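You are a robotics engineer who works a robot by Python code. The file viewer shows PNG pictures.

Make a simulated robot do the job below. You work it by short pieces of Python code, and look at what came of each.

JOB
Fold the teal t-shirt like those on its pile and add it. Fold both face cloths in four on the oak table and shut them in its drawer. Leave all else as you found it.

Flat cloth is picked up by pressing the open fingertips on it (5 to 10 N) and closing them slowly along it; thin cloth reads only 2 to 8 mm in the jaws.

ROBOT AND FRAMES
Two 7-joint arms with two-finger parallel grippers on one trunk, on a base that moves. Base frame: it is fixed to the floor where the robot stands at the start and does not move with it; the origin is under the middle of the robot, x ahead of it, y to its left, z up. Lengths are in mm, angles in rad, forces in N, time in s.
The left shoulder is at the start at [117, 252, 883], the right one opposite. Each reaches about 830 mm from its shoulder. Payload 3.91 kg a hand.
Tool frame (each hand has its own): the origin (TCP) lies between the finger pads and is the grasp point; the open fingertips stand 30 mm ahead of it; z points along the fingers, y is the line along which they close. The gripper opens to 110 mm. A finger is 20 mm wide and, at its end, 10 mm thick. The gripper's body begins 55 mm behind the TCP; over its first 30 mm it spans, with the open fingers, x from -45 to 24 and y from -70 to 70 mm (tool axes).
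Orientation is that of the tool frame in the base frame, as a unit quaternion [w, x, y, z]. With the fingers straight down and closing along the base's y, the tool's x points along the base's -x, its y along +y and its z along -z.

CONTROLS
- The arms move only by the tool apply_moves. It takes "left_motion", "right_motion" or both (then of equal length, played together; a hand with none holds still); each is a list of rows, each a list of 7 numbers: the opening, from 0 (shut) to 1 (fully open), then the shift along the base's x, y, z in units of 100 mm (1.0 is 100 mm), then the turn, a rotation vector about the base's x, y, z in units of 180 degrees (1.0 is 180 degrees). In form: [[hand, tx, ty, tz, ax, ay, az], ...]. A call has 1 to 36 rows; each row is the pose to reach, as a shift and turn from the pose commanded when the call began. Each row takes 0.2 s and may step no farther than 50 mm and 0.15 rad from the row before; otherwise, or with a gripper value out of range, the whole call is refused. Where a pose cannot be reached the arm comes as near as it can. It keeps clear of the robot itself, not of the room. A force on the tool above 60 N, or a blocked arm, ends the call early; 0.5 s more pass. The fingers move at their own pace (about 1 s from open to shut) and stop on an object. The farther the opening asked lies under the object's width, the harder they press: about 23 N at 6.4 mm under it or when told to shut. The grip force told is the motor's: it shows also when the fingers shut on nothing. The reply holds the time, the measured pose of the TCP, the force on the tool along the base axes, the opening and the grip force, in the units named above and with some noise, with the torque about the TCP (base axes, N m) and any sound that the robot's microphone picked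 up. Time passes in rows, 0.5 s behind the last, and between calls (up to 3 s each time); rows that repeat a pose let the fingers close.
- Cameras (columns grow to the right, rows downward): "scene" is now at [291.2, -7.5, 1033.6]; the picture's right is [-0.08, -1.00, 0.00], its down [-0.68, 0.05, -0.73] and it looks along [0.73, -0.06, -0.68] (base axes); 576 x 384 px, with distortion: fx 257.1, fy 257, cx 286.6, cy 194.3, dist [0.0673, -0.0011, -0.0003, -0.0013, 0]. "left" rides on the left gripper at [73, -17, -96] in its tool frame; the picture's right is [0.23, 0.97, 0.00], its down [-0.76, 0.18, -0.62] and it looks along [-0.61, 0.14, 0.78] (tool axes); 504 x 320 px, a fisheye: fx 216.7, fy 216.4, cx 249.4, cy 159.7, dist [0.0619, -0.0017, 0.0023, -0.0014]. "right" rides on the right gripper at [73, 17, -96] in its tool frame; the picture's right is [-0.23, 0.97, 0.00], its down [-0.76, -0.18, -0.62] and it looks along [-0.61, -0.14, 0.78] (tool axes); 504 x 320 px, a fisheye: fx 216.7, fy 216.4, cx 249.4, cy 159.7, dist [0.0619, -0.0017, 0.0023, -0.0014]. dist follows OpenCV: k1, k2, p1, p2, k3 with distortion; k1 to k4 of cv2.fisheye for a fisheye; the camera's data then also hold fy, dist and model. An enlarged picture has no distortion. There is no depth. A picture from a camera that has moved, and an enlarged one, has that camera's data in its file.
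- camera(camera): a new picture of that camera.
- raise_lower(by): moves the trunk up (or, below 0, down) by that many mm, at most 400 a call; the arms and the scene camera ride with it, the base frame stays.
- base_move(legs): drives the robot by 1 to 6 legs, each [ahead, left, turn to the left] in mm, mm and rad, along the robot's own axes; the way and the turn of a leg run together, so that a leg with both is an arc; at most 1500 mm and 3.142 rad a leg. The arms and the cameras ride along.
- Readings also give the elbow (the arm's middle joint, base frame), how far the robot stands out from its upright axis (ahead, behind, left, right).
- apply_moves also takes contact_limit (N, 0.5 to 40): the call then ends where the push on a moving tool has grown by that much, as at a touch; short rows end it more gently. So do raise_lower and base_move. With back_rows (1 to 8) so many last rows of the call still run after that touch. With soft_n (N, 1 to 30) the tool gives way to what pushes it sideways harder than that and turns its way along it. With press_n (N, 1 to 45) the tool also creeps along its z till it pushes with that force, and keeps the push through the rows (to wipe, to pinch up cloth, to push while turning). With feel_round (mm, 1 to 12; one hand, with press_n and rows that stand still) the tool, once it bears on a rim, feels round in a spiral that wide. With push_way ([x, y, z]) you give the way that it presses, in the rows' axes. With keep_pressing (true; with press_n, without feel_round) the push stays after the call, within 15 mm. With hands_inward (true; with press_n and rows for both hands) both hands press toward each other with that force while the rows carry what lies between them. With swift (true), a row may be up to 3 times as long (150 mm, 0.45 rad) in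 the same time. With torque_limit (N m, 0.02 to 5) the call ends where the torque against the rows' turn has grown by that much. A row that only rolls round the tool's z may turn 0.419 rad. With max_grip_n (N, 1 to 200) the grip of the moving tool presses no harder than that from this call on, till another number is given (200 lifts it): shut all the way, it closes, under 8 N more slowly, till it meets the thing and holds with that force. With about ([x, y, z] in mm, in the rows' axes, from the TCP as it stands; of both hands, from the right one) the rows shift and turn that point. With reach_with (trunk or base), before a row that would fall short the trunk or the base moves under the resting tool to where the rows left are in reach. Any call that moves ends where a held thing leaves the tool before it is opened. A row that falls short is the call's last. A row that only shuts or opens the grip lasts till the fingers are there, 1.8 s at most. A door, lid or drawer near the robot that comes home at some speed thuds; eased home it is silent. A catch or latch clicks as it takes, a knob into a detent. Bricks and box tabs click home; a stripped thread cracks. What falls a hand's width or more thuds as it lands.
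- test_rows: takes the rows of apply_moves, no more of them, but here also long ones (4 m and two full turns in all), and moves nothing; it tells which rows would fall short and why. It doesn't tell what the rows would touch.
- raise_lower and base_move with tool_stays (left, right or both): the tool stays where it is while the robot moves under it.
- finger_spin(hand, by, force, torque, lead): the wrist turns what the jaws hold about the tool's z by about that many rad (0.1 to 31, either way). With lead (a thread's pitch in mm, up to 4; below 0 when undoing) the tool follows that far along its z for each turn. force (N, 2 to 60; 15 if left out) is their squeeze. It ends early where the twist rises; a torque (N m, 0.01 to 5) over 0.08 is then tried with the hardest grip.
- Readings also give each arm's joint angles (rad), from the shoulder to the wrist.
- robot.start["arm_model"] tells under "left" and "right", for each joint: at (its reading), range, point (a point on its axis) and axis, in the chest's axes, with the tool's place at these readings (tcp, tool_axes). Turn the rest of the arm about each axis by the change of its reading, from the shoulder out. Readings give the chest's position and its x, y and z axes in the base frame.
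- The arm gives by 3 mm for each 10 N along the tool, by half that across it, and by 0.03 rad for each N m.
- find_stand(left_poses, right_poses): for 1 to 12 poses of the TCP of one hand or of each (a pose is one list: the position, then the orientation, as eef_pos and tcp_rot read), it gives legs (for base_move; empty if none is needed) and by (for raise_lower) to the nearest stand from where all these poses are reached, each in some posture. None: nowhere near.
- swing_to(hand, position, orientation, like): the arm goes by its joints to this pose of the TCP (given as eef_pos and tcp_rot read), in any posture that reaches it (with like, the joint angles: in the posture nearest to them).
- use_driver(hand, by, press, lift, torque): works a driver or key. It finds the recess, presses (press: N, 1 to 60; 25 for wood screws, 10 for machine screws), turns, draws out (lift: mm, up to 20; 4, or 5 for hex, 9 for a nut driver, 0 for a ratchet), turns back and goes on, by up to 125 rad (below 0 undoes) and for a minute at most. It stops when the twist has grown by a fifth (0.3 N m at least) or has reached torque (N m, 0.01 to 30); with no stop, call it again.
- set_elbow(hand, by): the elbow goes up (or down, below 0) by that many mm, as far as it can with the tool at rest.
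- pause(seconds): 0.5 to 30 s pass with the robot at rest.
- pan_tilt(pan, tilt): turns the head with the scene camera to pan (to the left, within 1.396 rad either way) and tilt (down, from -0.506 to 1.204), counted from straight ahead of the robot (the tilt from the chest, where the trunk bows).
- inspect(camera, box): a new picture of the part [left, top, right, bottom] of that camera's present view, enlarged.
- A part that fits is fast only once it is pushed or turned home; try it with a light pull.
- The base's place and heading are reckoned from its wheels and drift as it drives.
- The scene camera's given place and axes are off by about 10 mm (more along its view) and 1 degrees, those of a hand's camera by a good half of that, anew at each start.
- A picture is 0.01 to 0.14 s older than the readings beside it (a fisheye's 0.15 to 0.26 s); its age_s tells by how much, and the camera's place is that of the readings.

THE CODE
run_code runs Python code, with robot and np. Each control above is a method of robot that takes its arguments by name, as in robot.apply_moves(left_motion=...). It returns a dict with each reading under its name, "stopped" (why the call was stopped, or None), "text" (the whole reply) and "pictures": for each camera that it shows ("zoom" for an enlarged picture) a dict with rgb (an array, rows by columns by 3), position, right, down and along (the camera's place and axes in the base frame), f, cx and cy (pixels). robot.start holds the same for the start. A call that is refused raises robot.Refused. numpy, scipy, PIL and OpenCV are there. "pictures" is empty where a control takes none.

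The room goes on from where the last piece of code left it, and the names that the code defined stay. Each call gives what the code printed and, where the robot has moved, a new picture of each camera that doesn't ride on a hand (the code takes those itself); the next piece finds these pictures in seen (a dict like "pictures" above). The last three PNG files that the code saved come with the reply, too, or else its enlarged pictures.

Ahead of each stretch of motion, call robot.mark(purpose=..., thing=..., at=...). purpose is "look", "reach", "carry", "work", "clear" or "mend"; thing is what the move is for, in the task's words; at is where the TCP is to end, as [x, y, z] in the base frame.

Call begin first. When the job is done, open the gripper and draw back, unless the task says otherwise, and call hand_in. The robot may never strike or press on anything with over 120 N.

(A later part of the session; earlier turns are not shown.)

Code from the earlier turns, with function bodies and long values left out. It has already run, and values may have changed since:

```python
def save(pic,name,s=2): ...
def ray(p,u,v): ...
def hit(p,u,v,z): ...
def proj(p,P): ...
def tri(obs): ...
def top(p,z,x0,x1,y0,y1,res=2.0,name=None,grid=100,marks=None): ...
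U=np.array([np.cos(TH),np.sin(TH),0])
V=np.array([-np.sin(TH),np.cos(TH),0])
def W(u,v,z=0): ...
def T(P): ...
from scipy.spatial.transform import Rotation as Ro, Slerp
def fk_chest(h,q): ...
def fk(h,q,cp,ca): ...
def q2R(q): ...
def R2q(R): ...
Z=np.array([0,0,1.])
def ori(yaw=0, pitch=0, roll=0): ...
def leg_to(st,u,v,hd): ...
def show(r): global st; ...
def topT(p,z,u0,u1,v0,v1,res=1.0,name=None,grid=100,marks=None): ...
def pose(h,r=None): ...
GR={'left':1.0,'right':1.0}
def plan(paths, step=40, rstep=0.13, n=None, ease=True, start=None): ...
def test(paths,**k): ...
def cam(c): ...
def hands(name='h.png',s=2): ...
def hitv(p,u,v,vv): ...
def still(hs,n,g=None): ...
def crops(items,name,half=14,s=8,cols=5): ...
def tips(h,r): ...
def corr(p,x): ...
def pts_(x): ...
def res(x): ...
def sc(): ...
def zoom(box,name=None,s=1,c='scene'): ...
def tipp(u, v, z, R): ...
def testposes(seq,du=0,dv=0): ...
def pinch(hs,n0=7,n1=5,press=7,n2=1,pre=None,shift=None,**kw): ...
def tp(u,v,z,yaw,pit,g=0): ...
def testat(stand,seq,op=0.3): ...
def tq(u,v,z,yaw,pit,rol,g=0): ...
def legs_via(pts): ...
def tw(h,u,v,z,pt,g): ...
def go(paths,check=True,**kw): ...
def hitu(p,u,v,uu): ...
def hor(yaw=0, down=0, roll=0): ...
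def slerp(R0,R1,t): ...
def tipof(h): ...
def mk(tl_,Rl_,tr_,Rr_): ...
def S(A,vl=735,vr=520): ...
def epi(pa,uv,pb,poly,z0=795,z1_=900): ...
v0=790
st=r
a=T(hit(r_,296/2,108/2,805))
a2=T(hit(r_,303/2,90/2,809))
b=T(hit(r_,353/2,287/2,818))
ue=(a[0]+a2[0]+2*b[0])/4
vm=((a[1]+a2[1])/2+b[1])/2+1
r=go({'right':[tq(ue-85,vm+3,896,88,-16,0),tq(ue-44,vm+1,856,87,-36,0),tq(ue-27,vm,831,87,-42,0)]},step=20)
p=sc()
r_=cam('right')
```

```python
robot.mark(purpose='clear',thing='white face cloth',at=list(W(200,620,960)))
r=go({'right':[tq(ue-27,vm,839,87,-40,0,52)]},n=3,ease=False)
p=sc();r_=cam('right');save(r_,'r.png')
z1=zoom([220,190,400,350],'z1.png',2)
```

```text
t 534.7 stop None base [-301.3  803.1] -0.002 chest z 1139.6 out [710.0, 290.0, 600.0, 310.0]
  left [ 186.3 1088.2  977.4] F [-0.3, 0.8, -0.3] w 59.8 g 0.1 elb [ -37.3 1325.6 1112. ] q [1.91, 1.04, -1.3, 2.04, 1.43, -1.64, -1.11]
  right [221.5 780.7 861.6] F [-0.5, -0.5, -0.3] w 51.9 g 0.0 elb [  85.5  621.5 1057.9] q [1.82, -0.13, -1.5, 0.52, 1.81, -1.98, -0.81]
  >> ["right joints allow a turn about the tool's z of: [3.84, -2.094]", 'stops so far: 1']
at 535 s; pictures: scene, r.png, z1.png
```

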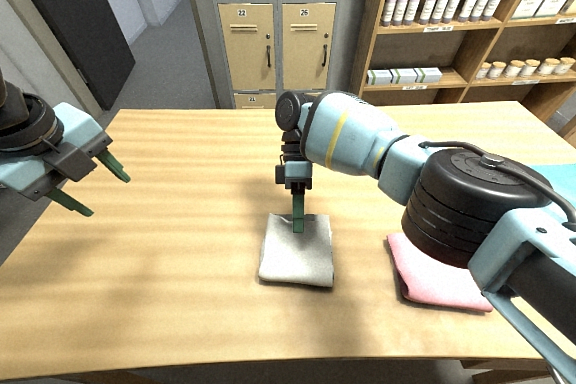

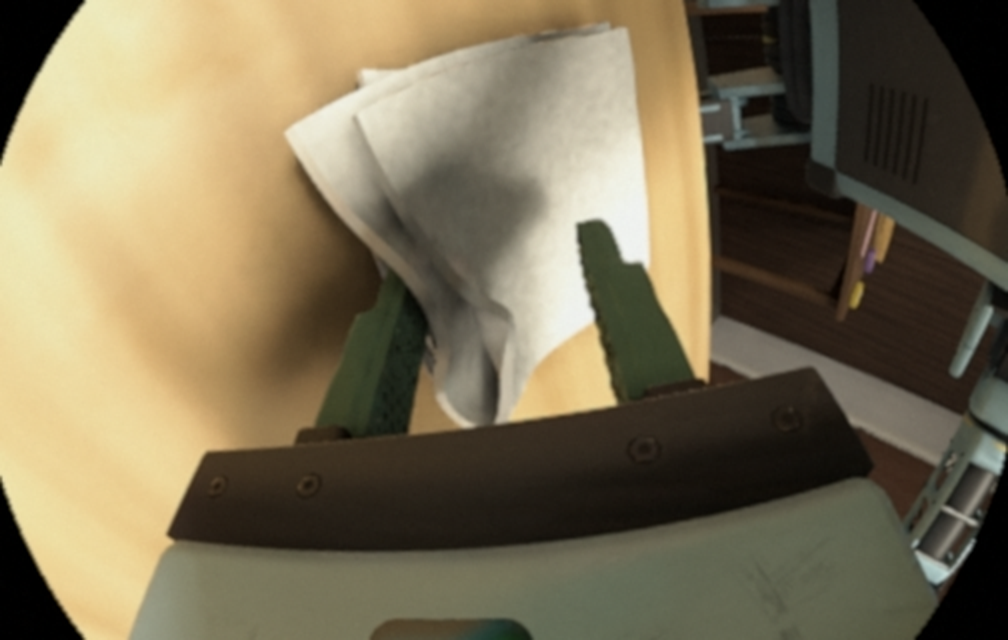

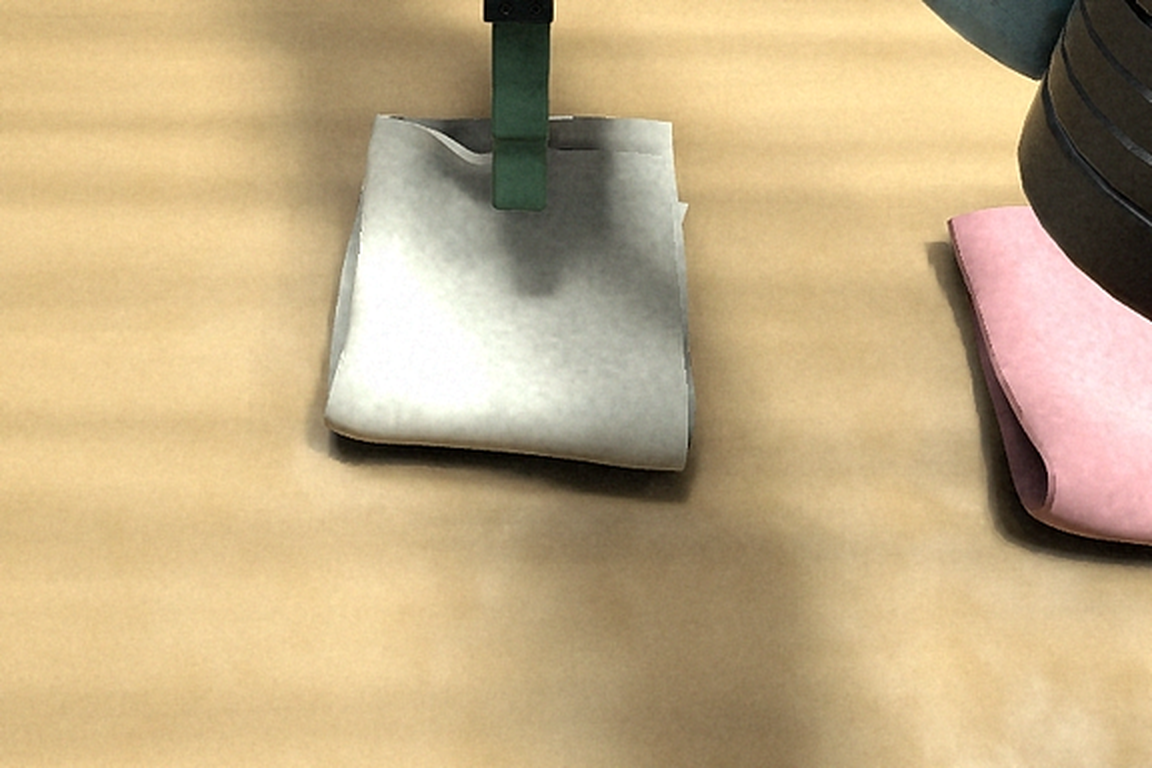

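```python
r=go({'right':[tq(236,vm,838,87,-28,0,52),tq(242,vm-3,880,87,-12,0,52),tq(200,640,930,50,0,0,70),tq(160,560,930,15,0,0,76)]},step=30)
p=sc()
z1=zoom([230,180,390,320],'z1.png',2)
topT(z1,815,40,280,670,900,0.4,'t.png',50)
```

```text
t 538.4 stop None base [-301.3  803.1] -0.002 chest z 1139.0 out [530.0, 290.0, 600.0, 570.0]
  left [ 186.3 1088.1  977.4] F [-0.2, 0.3, -0.4] w 59.8 g 0.1 elb [ -37.3 1325.6 1112. ] q [1.91, 1.04, -1.3, 2.04, 1.43, -1.64, -1.11]
  right [160.1 559.8 960.4] F [-0.5, -0.7, -0.5] w 74.4 g 0.1 elb [  -9.1  301.6 1131.9] q [2.05, 0.92, -1.51, 2.01, 1.6, -1.62, 0.82]
  >> ["right joints allow a turn about the tool's z of: [2.094, -3.84]", 'stops so far: 1']
at 538 s; pictures: scene, z1.png, t.png
```

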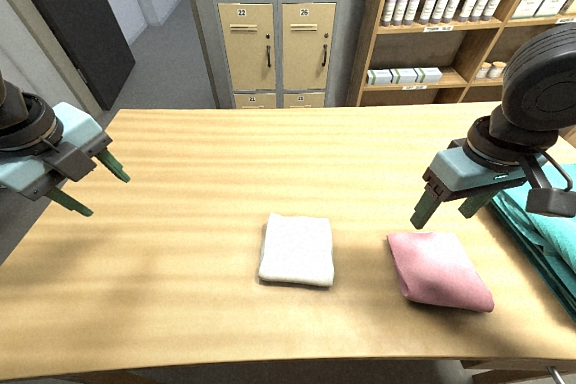

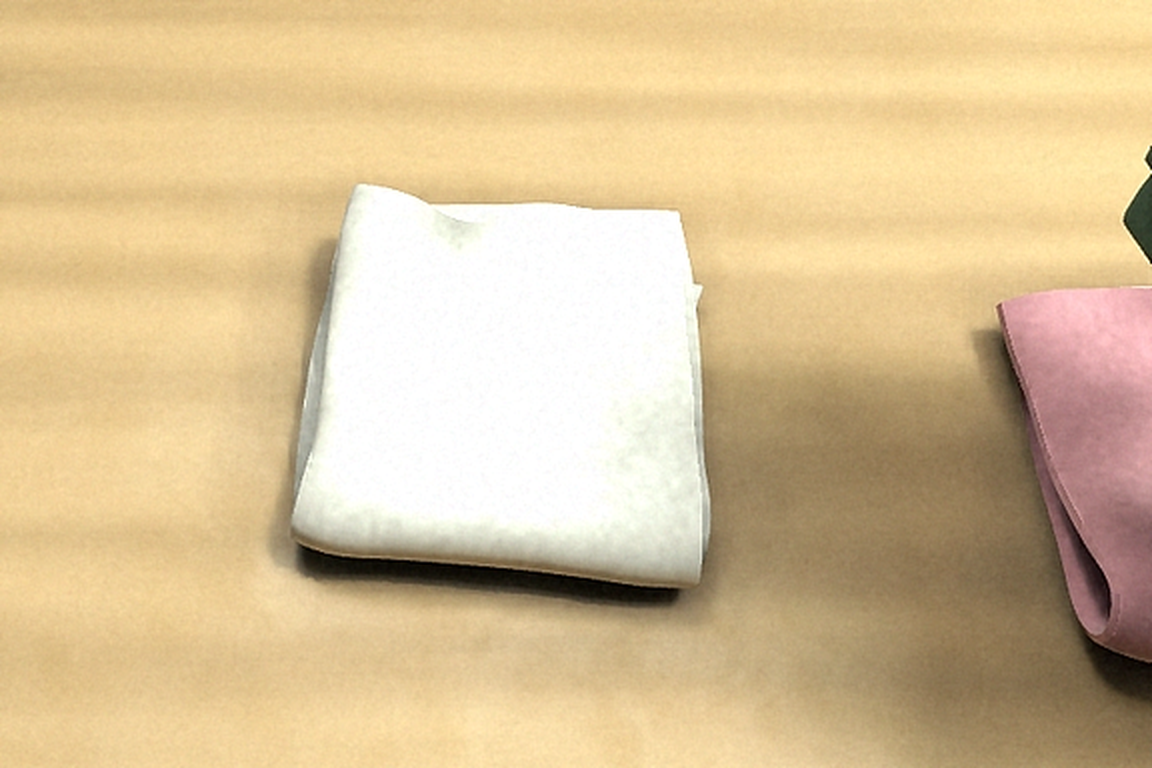

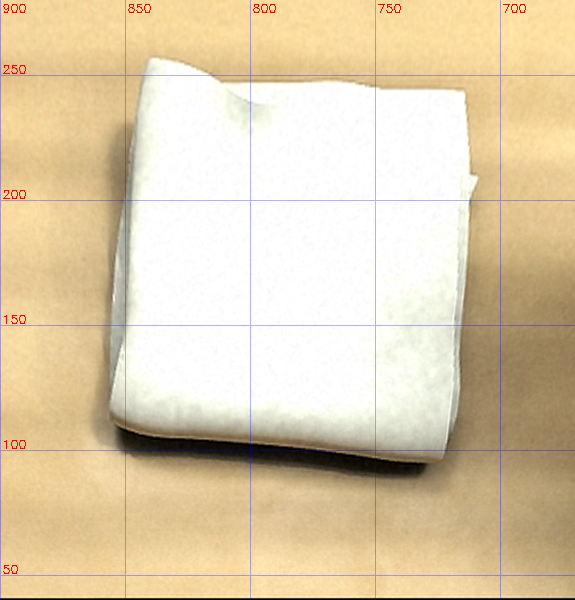

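```python
z1=zoom([250,180,530,384],'z1.png',2)
topT(z1,818,-50,280,420,900,0.5,'t.png',50)
print('edge',[T(hit(p,a,b,800)) for a,b in [(300,357),(450,355)]])
P={'left':[((170,850,900),ori(190,2),76),((172,782,853),ori(176),76),((16,785,843),ori(181),76)],'right':[((140,535,900),ori(0),76),((135,527,857),ori(-8),76),((20,535,847),ori(0),76)]}
o=test(P)
```

```text
edge [array([ -6.6, 783.1, 800. ]), array([  0.5, 554.7, 800. ])]
rows 16
every row is in reach
at 538 s; pictures: scene, z1.png, t.png
```

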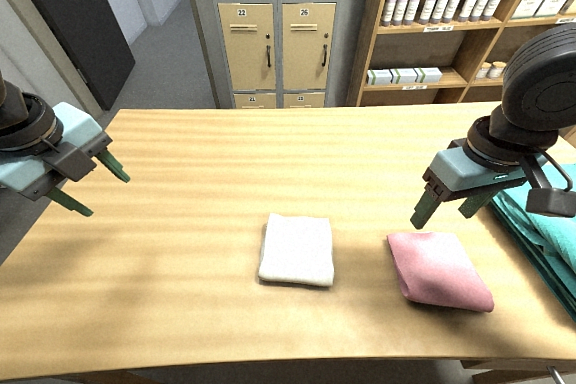

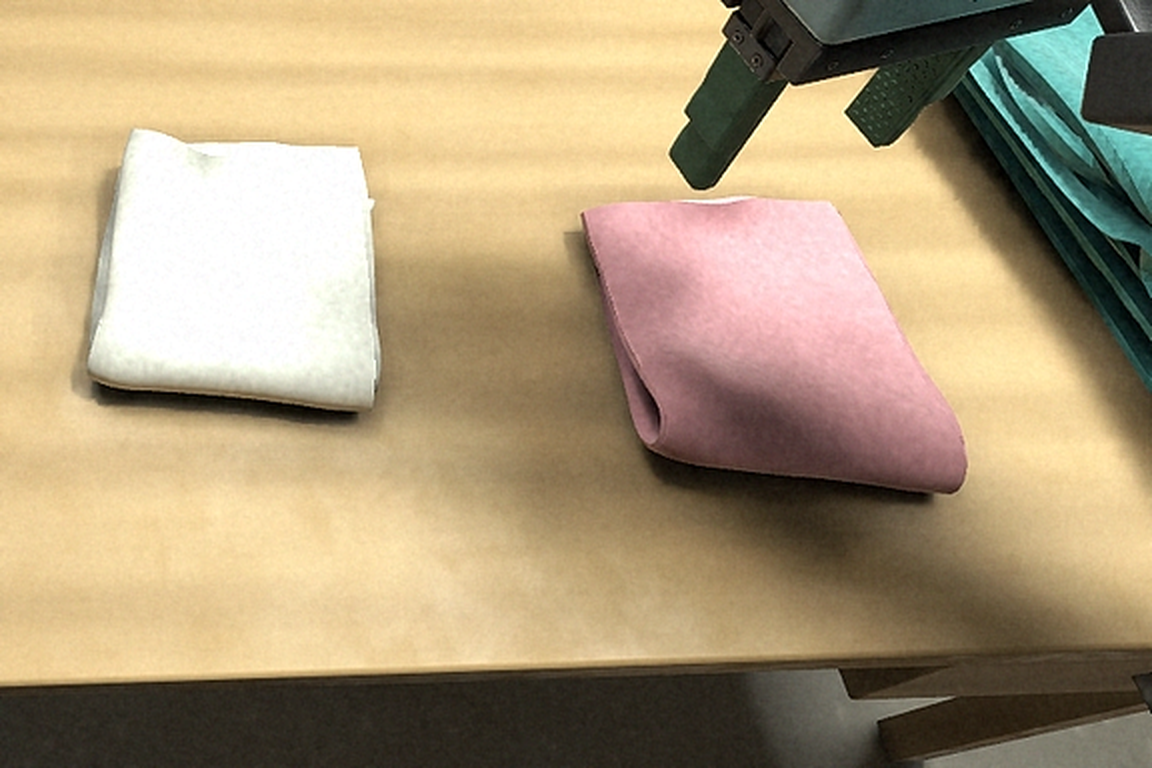

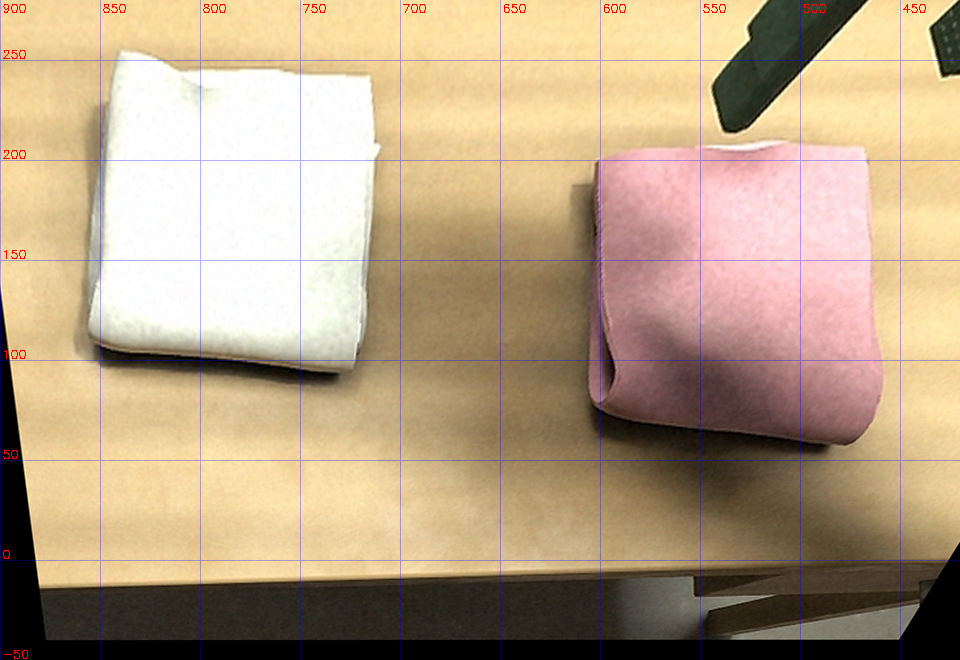

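```python
robot.mark(purpose='reach',thing='both face cloths',at=list(W(176,783,843)))
r=go({'left':[((176,850,905),ori(190,2),72),((176,783,850),ori(176,0,0.2),72)],'right':[((146,542,905),ori(0),72),((140,536,854),ori(-7),72)]})
f0={h:np.array(r[h+'_contact_force']) for h in ('left','right')}
r=robot.apply_moves(**still(['left','right'],7),press_n=4.5,keep_pressing=True);st=r;show(r)
df={h:(np.array(r[h+'_contact_force'])-f0[h])[2] for h in f0};print(df)
if min(df.values())>2.5:
    robot.mark(purpose='work',thing='both face cloths',at=list(W(24,785,843)))
    zl,zr=T(pose('left')[0])[2],T(pose('right')[0])[2]
    r=go({'left':[((24,785,zl),ori(182,0,0.2),72)],'right':[((30,540,zr),ori(1),72)]},n=10,ease=False,press_n=4.2)
p=sc();l,r_=hands()
```

```text
t 541.7 stop None base [-301.3  803.1] -0.002 chest z 1139.7 out [580.0, 290.0, 340.0, 580.0]
  left [176.  783.6 850.9] F [0.0, 0.4, -0.5] w 70.8 g 0.2 elb [  91.6 1079.7 1052.1] q [1.81, 0.17, -1.54, 1.56, 1.33, -1.56, -1.82]
  right [140.2 536.1 854.2] F [-0.7, -0.5, -0.6] w 71.3 g 0.0 elb [ -32.7  286.1 1091.1] q [1.86, 1.0, -1.62, 2.05, 1.39, -1.44, 1.18]
  >> ["left joints allow a turn about the tool's z of: [1.222, -5.061]", "right joints allow a turn about the tool's z of: [1.745, -4.189]", 'stops so far: 1']
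t 543.5 stop None base [-301.3  803.1] -0.002 chest z 1139.8 out [580.0, 290.0, 340.0, 580.0]
  left [176.1 783.6 841.9] F [-0.6, 0.8, 3.6] w 71.1 g 0.2 elb [  91.  1078.5 1047.1] q [1.79, 0.17, -1.55, 1.55, 1.32, -1.55, -1.83]
  right [139.8 536.  845.3] F [0.0, -1.1, 3.5] w 71.3 g 0.0 elb [ -31.7  286.3 1087.1] q [1.84, 1.0, -1.62, 2.04, 1.37, -1.43, 1.18]
  >> ["left joints allow a turn about the tool's z of: [1.222, -5.061]", "right joints allow a turn about the tool's z of: [1.745, -4.189]", 'stops so far: 1']
{'left': np.float64(4.1), 'right': np.float64(4.1)}
t 546.0 stop None base [-301.3  803.1] -0.002 chest z 1139.7 out [450.0, 290.0, 350.0, 610.0]
  left [ 24.9 785.3 842.4] F [1.7, -0.4, 5.2] w 70.8 g 0.0 elb [  81.6 1087.5 1018. ] q [1.7, 0.19, -1.59, 2.05, 1.23, -1.66, -1.26]
  right [ 31.2 540.5 844.7] F [1.0, -1.1, 4.5] w 71.3 g 0.0 elb [ -80.3  257.1 1082.9] q [1.76, 1.16, -1.64, 2.43, 1.24, -1.44, 1.28]
  >> ["left joints allow a turn about the tool's z of: [1.745, -4.363]", "right joints allow a turn about the tool's z of: [1.745, -4.363]", 'stops so far: 1']
at 546 s; pictures: scene, h.png
```

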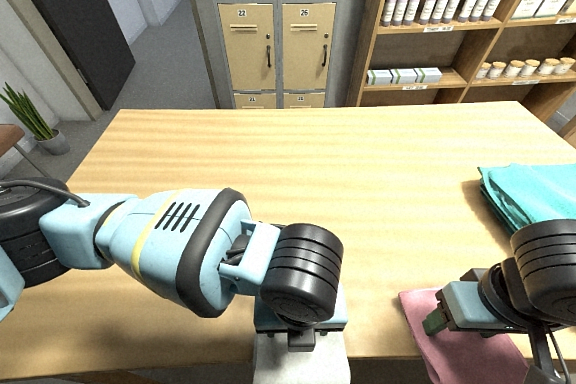

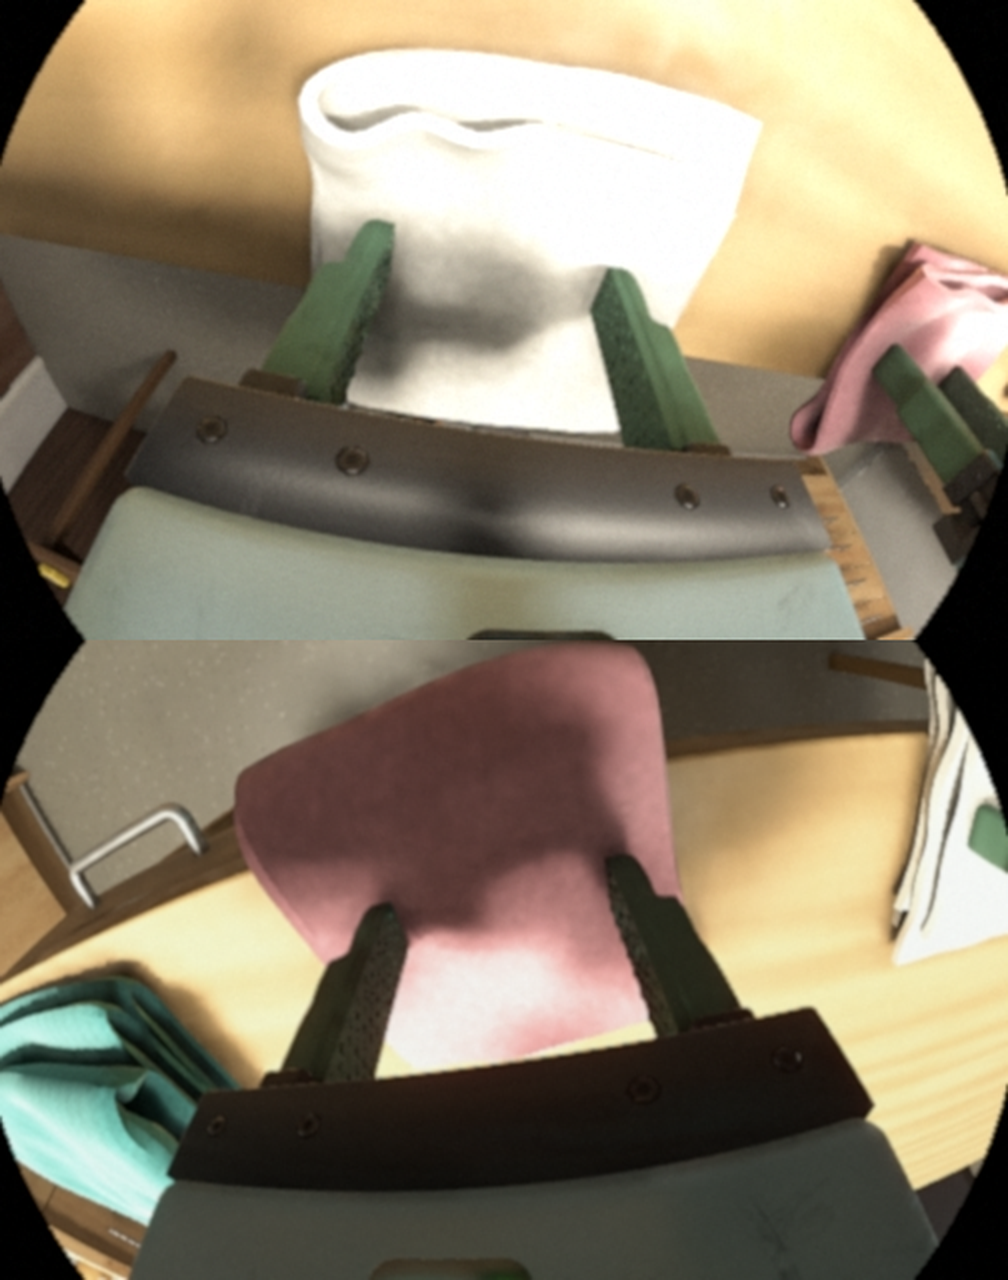

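```python
robot.mark(purpose='clear',thing='both face cloths',at=list(W(140,1060,950)))
r=go({'left':[((26,785,885),ori(182),72),((140,1040,950),ori(240,25),70)],'right':[((32,540,887),ori(1),72),((130,470,965),ori(50,20),60)]},step=35)
robot.mark(purpose='reach',thing='drawer',at=list(W(-15,257,700)))
if not r['stopped']:
    r=robot.base_move(legs=[leg_to(st,-615,520,0)]);st=r;show(r)
p=sc();save(p,'s.png');l,r_=hands()
```

```text
t 549.3 stop None base [-301.2  803. ] -0.002 chest z 1139.9 out [490.0, 290.0, 600.0, 640.0]
  left [ 139.4 1040.2  948.5] F [-0.6, 0.4, -0.4] w 70.8 g 0.1 elb [ -47.6 1329.7 1089. ] q [1.78, 1.06, -1.32, 2.39, 1.08, -1.56, -0.8]
  right [128.9 469.4 963.2] F [-0.4, -0.1, -0.5] w 61.4 g 0.0 elb [-131.4  231.5 1131. ] q [2.03, 1.35, -1.51, 2.33, 1.31, -1.41, 0.12]
  >> ["left joints allow a turn about the tool's z of: [2.269, -4.014]", "right joints allow a turn about the tool's z of: [2.793, -3.142]", 'stops so far: 1']
t 552.3 stop None base [-612.5  513.5] -0.006 chest z 1140.1 out [490.0, 290.0, 600.0, 640.0]
  left [-179.1  749.9  949.1] F [-0.7, 0.6, 0.3] w 70.8 g 0.1 elb [-362.9 1040.3 1088.9] q [1.78, 1.06, -1.32, 2.39, 1.08, -1.56, -0.8]
  right [-190.5  179.3  963.6] F [-0.6, -0.1, -0.7] w 61.4 g 0.1 elb [-451.1  -57.2 1131. ] q [2.03, 1.35, -1.51, 2.33, 1.31, -1.41, 0.12]
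  >> ['stops so far: 1']
at 552 s; pictures: scene, s.png, h.png
```

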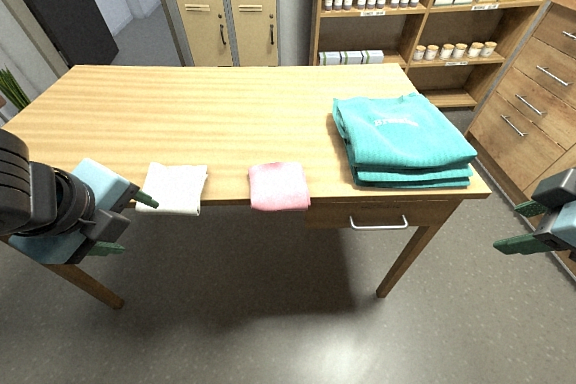

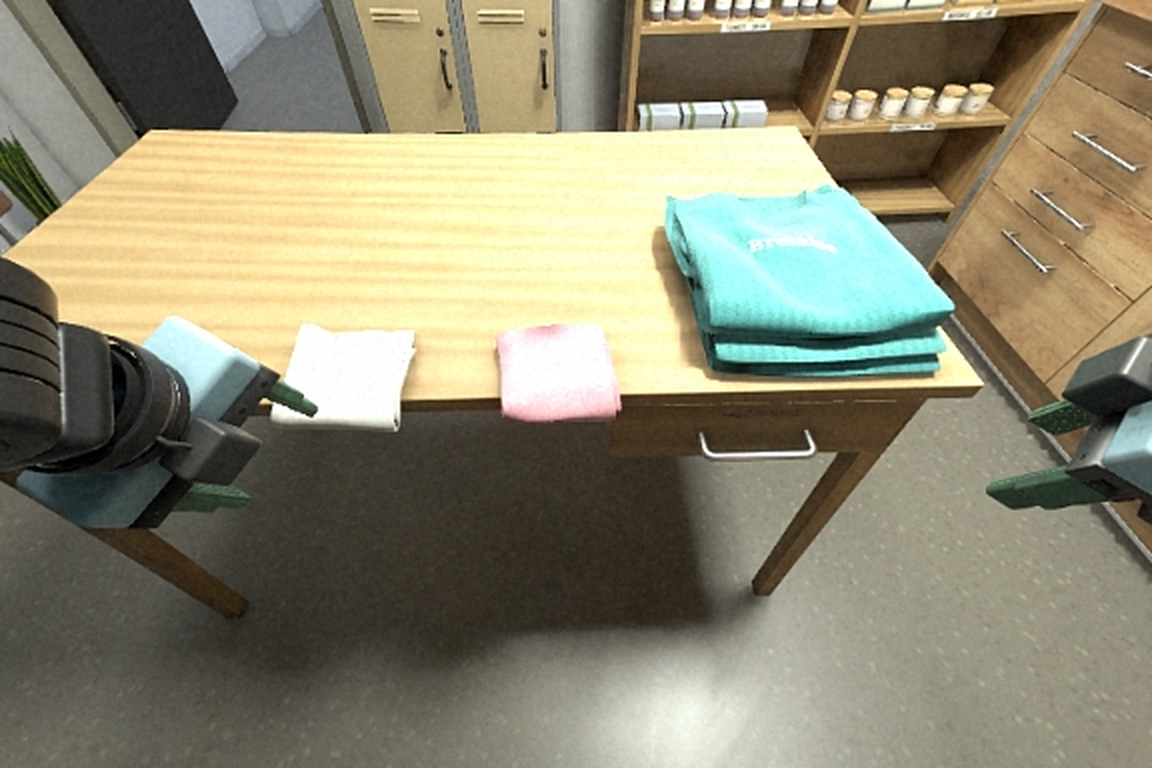

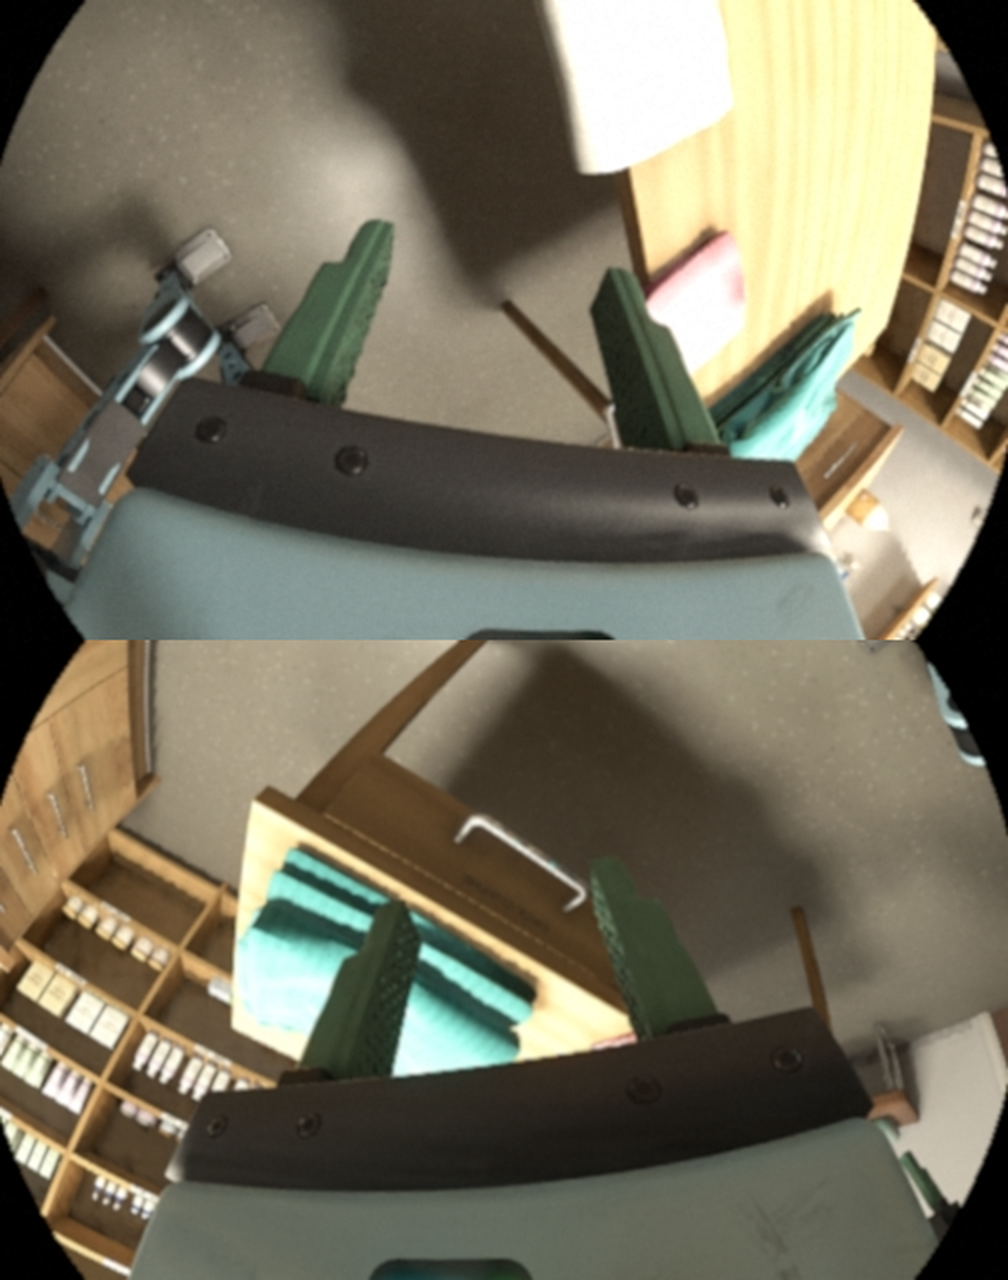

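```python
z1=zoom([295,175,475,255],'z1.png',2)
z3=zoom([160,30,330,200],'z3.png',2,'right')
```

```text
at 552 s; pictures: z1.png, z3.png
```

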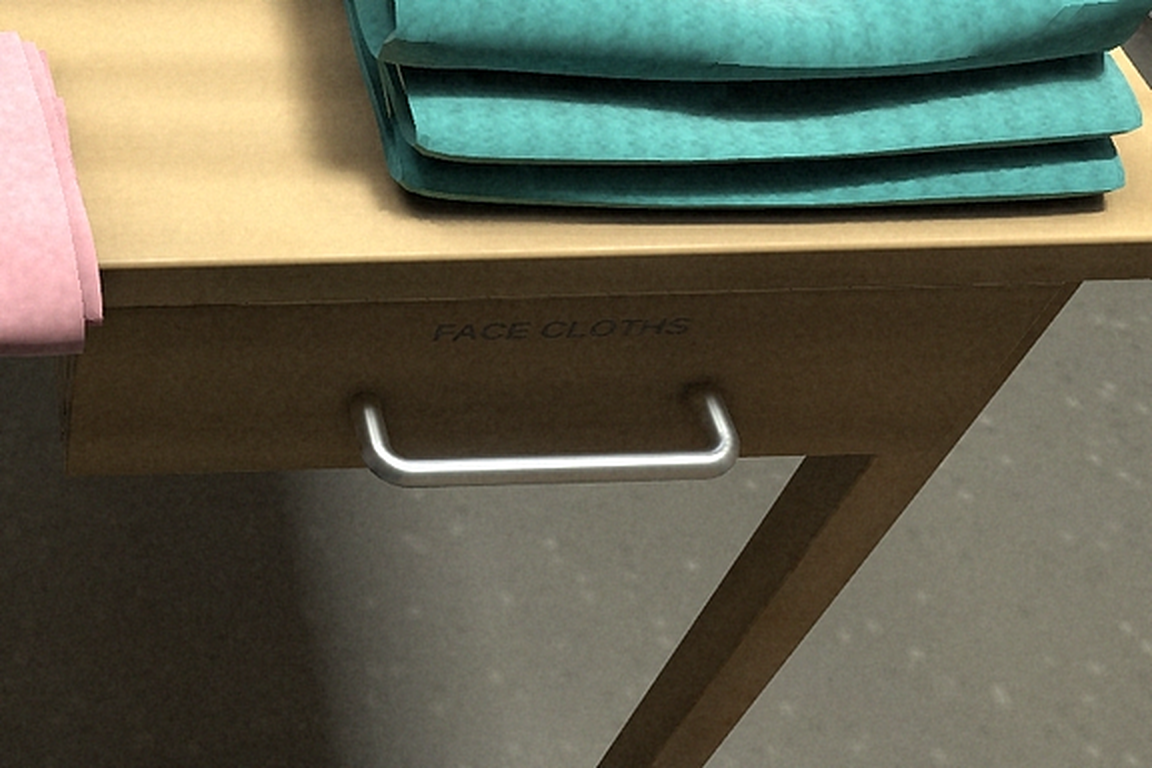

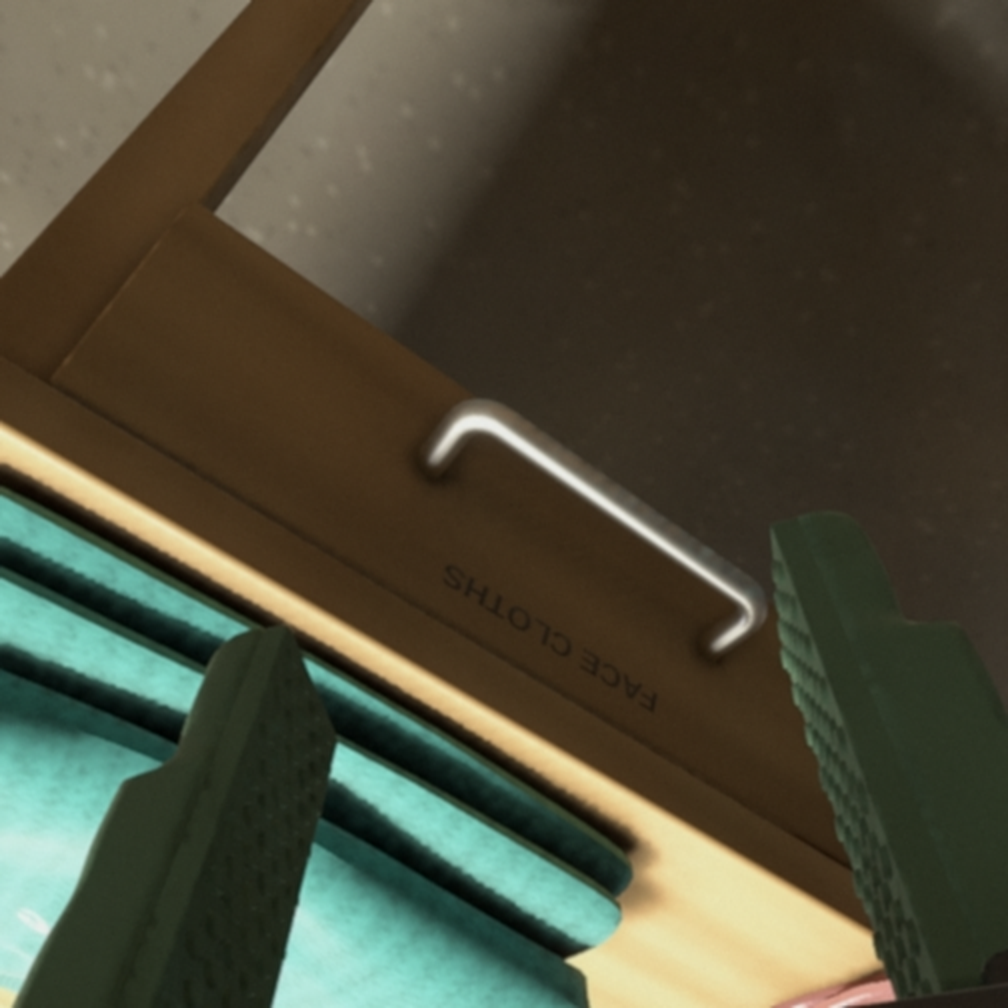

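```python
for nm,a,b in [('Lroot',(367,404),(713,650)),('Rroot',(707,394),(431,463)),('Lbend',(388,465),(755,603)),('Rbend',(722,458),(478,416)),('F',(440,324),(655,708)),('S',(690,319),(447,582)),('botR',(925,452),(188,203))]:
    X,e=tri([(z1,a[0]/2,a[1]/2),(z3,b[0]/2,b[1]/2)]);print(nm,T(X),e)
print('edge',T(hit(z1,120/2,266/2,800)),T(hit(z1,1140/2,240/2,800)))
print('edge',T(hit(z3,10/2,430/2,800)),T(hit(z3,860/2,925/2,800)))
print('front',hitu(z1,68/2,474/2,14),hitu(z1,925/2,452/2,22),hitu(z1,1065/2,285/2,22))
```

```text
Lroot [ -0.6 343.1 710.3] [array([-0.1,  0.9]), array([-0.6,  0.6])]
Rroot [  5.6 203.1 708.3] [array([-0.1,  0.6]), array([-0.4,  0.4])]
Lbend [-28.4 338.6 706. ] [array([-0.1,  2.2]), array([-1.5,  1.6])]
Rbend [-24.1 205.4 706.6] [array([-0. ,  0.3]), array([-0.2,  0.2])]
F [  4.3 322.4 754.4] [array([-0.4,  2.3]), array([-1.6,  1.6])]
S [  6.8 225.3 755.5] [array([-0.2,  1. ]), array([-0.7,  0.7])]
botR [ 19.   83.2 648.7] [array([ 0.2, -1.4]), array([ 1.1, -1.4])]
edge [ -2.1 449.7 800. ] [  8.7  73.8 800. ]
edge [  7.3  84.6 800. ] [ -5.3 434.2 800. ]
front [ 14.  459.4 638.9] [ 22.   79.3 642. ] [ 22.   74.8 758. ]
at 552 s; pictures: none, as the robot has not moved
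```

```python
Rh=Ro.from_rotvec(Z*np.radians(1.7)).as_matrix()@ori(90,60)
dh=np.array([Rh[:,2]@U,Rh[:,2]@V,Rh[2,2]]);bar=np.array([-29,272,707.])
def hp(s,pull=0,g=28):
    t_=bar+s*dh+pull*np.array([-1,-0.03,0]);return (tipp(*t_,Rh),Rh,g)
testposes({'right':[hp(-35),hp(15),hp(15,100),hp(15,200),hp(15,250),hp(15,290),hp(-20,290)]})
r=go({'right':[tq(-120,240,830,75,45,0,40),hp(-35,0,30)]})
r_=cam('right');z3=zoom([170,40,330,200],'z3.png',2,'right');z1=zoom([295,175,475,295],'z1.png',2)
```

```text
every row is in reach
t 554.8 stop None base [-616.7  516.4] -0.006 chest z 1139.6 out [570.0, 290.0, 600.0, 560.0]
  left [-177.5  750.6  948.8] F [-0.1, 0.7, -0.2] w 70.8 g 0.1 elb [-362.1 1040.5 1089. ] q [1.79, 1.06, -1.32, 2.39, 1.09, -1.56, -0.8]
  right [-84.5 271.3 739.1] F [-0.3, 1.1, -0.6] w 31.2 g 0.1 elb [-354.2   27.1  997.9] q [1.49, 0.86, -1.86, 1.89, -0.29, -1.04, 0.31]
  >> ["right joints allow a turn about the tool's z of: [4.712, -3.84]", 'stops so far: 1']
at 555 s; pictures: scene, z3.png, z1.png
```

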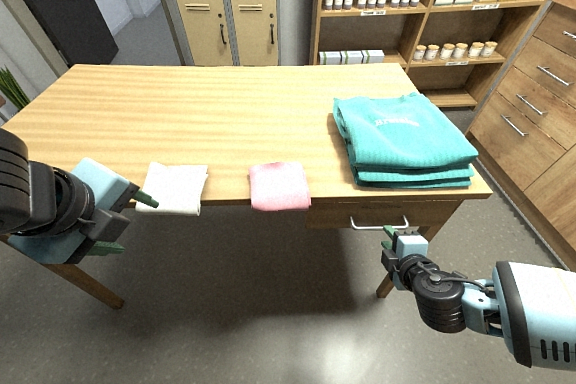

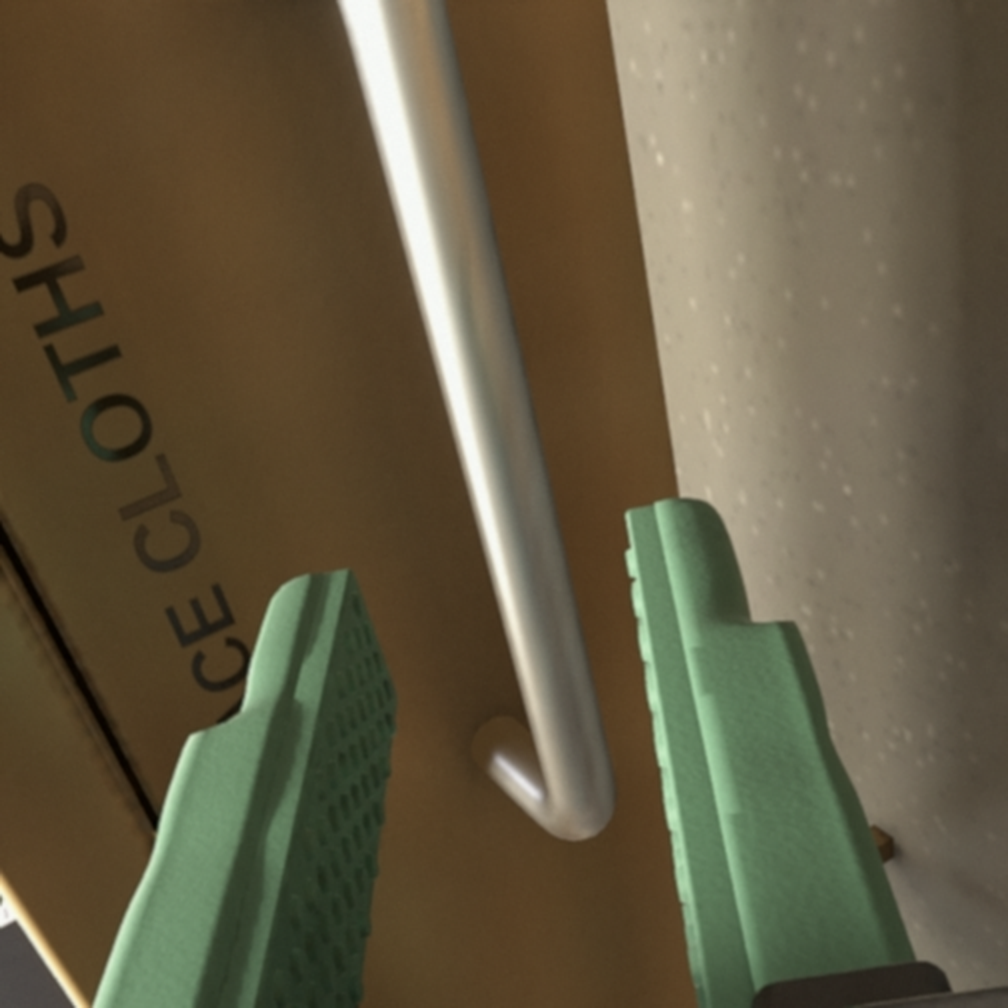

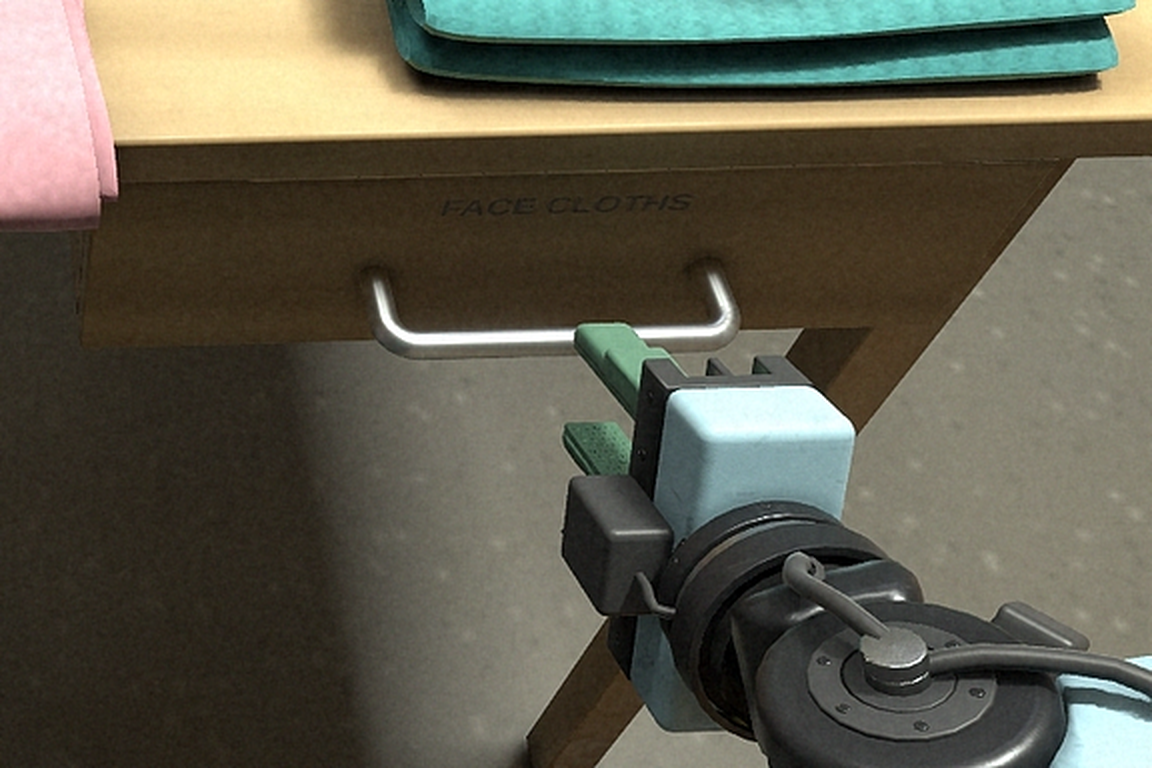

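```python
for nm,a,b in [('Lroot',(377,275),(495,750)),('Lbend',(397,338),(577,812)),('O',(610,204),(115,428))]:
    X,e=tri([(z1,a[0]/2,a[1]/2),(z3,b[0]/2,b[1]/2)]);print(nm,T(X),e)
pol=np.array([(392,0),(470,330),(535,600),(570,770)])/2
for uv in [(470,343),(555,341),(680,336)]: print(uv,epi(z1,np.array(uv)/2,z3,pol,660,760))
X,e=tri([(z1,628/2,324/2),(z3,305/2,575/2)]);print('tip',T(X),e)
P0,R0=pose('right');print(T(P0+R0@np.array([10,-25.6,30])),T(P0+R0@np.array([10,25.6,30])))
```

```text
Lroot [  1.8 342.1 709. ] [array([-0.4,  0.8]), array([-1.7, -0.7])]
Lbend [-28.4 338.7 708.1] [array([-0.2,  0.5]), array([-1.1, -0.5])]
O [  6.3 257.  750.7] [array([-0.9,  0.7]), array([-2.9, -1.6])]
(470, 343) (np.float64(0.029241732952839918), array([-30. , 309.3, 707.5]))
(555, 341) (np.float64(0.49362066889775413), array([-28.5, 274.4, 706.5]))
(680, 336) (np.float64(0.6653051559083412), array([-25.6, 222.7, 705.5]))
tip [-47.2 262.4 744.6] [array([-1.3,  1.5]), array([-5.8, -2.8])]
[-45.4 262.5 746.3] [-71.  261.6 701.9]
at 555 s; pictures: none, as the robot has not moved
```

```python
bar=np.array([-28.7,272,706.3])
r=go({'right':[hp(14,0,28)]},step=20,quiet=True)
r=robot.apply_moves(right_motion=[[0,0,0,0,0,0,0]]);GR['right']=0.;st=r;show(r)
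if r['right_width']>6:
    robot.mark(purpose='work',thing='drawer',at=list(W(*hp(14,190)[0])))
    r=go({'right':[hp(14,190,0)]},n=14,soft_n=8)
p=sc();save(p,'s.png')
```

```text
t 557.0 stop None base [-616.7  516.4] -0.006 chest z 1139.6 out [610.0, 290.0, 600.0, 540.0]
  left [-177.4  750.7  948.5] F [-0.2, 0.8, 0.0] w 70.8 g 0.1 elb [-362.1 1040.5 1089. ] q [1.79, 1.06, -1.32, 2.39, 1.09, -1.56, -0.8]
  right [-42.1 271.9 715.1] F [1.8, 0.7, 1.7] w 11.9 g 23.3 elb [-338.2   48.8  985.1] q [1.48, 0.77, -1.82, 1.69, -0.28, -0.93, 0.33]
  >> ["right joints allow a turn about the tool's z of: [4.887, -3.84]", 'stops so far: 1']
t 560.2 stop None base [-616.7  516.4] -0.006 chest z 1139.7 out [490.0, 290.0, 600.0, 590.0]
  left [-176.7  751.   948. ] F [-0.2, 0.4, -0.4] w 70.8 g 0.0 elb [-362.1 1040.5 1089. ] q [1.79, 1.06, -1.32, 2.39, 1.09, -1.56, -0.8]
  right [-226.6  265.7  715.4] F [12.8, -2.0, 2.4] w 11.9 g 22.7 elb [-426.4   -1.1  967.2] q [1.18, 0.99, -1.86, 2.15, -0.63, -1.28, 0.36]
  >> ["right joints allow a turn about the tool's z of: [4.712, -3.665]", 'stops so far: 1']
at 560 s; pictures: scene, s.png
```

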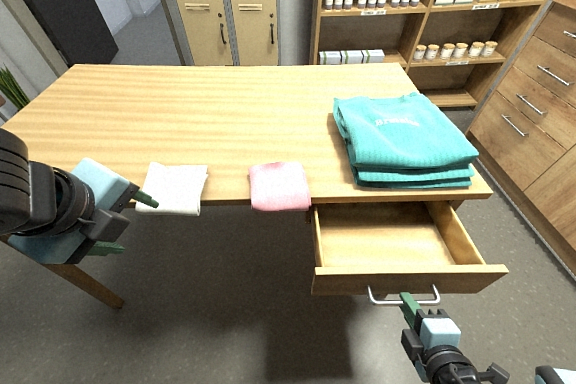

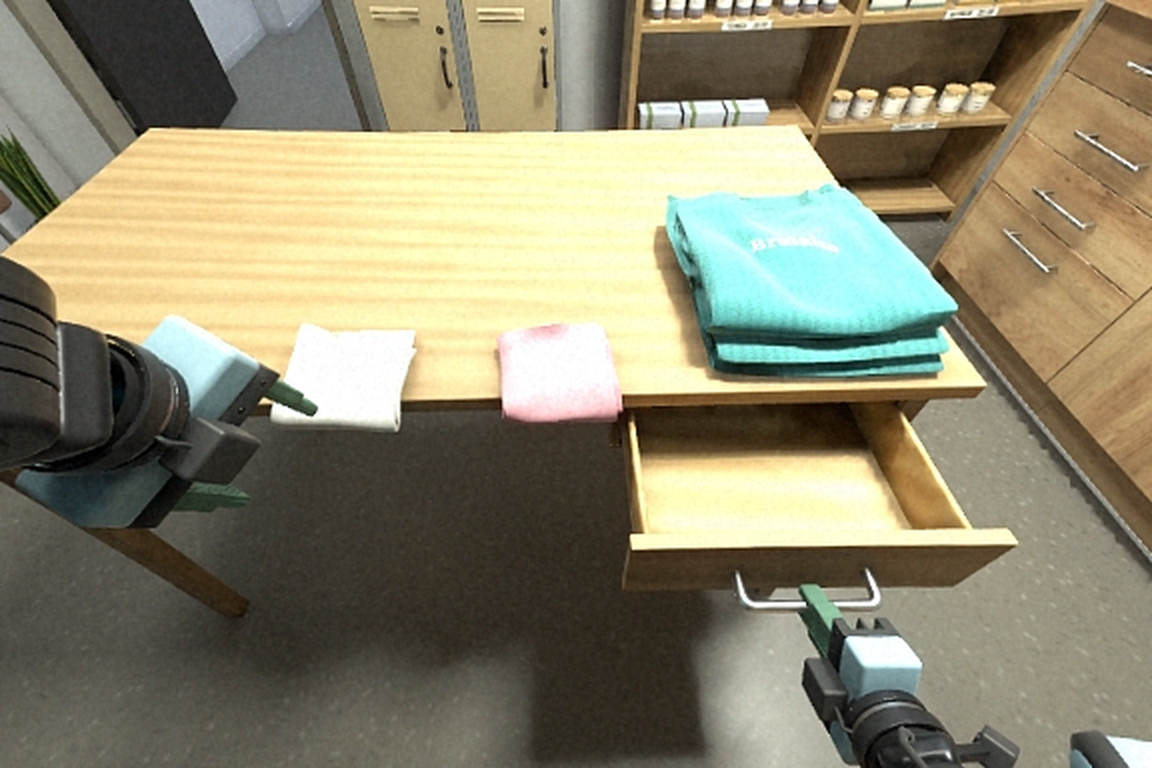

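```python
robot.mark(purpose='work',thing='drawer',at=list(W(*hp(14,290)[0])))
r=go({'right':[hp(14,290,0)]},n=10,ease=False,contact_limit=10)
p=sc();z1=zoom([295,175,555,365],'z1.png',2)
```

```text
t 564.6 stop stopped in row 10 (right hand): the force on the tool changed by as much as was asked; the commanded pose now lies on the row's line, as far along as the tool got base [-617.1  516.4] -0.006 chest z 1140.3 out [490.0, 290.0, 600.0, 590.0]
  left [-177.2  750.9  948.4] F [-0.2, 0.7, -0.1] w 70.8 g 0.0 elb [-363.  1040.3 1089.1] q [1.78, 1.06, -1.32, 2.39, 1.08, -1.56, -0.8]
  right [-312.8  262.9  716. ] F [0.8, 1.9, -0.2] w 11.9 g 23.1 elb [-463.5   -9.5  957.8] q [1.01, 1.03, -1.93, 2.25, -0.84, -1.43, 0.39]
  >> ["right joints allow a turn about the tool's z of: [2.793, -3.665]", 'stops so far: 1', "stopped in row 10 (right hand): the force on the tool changed by as much as was asked; the commanded pose now lies on the row's line, as far along as the tool got"]
at 565 s; pictures: scene, z1.png
```

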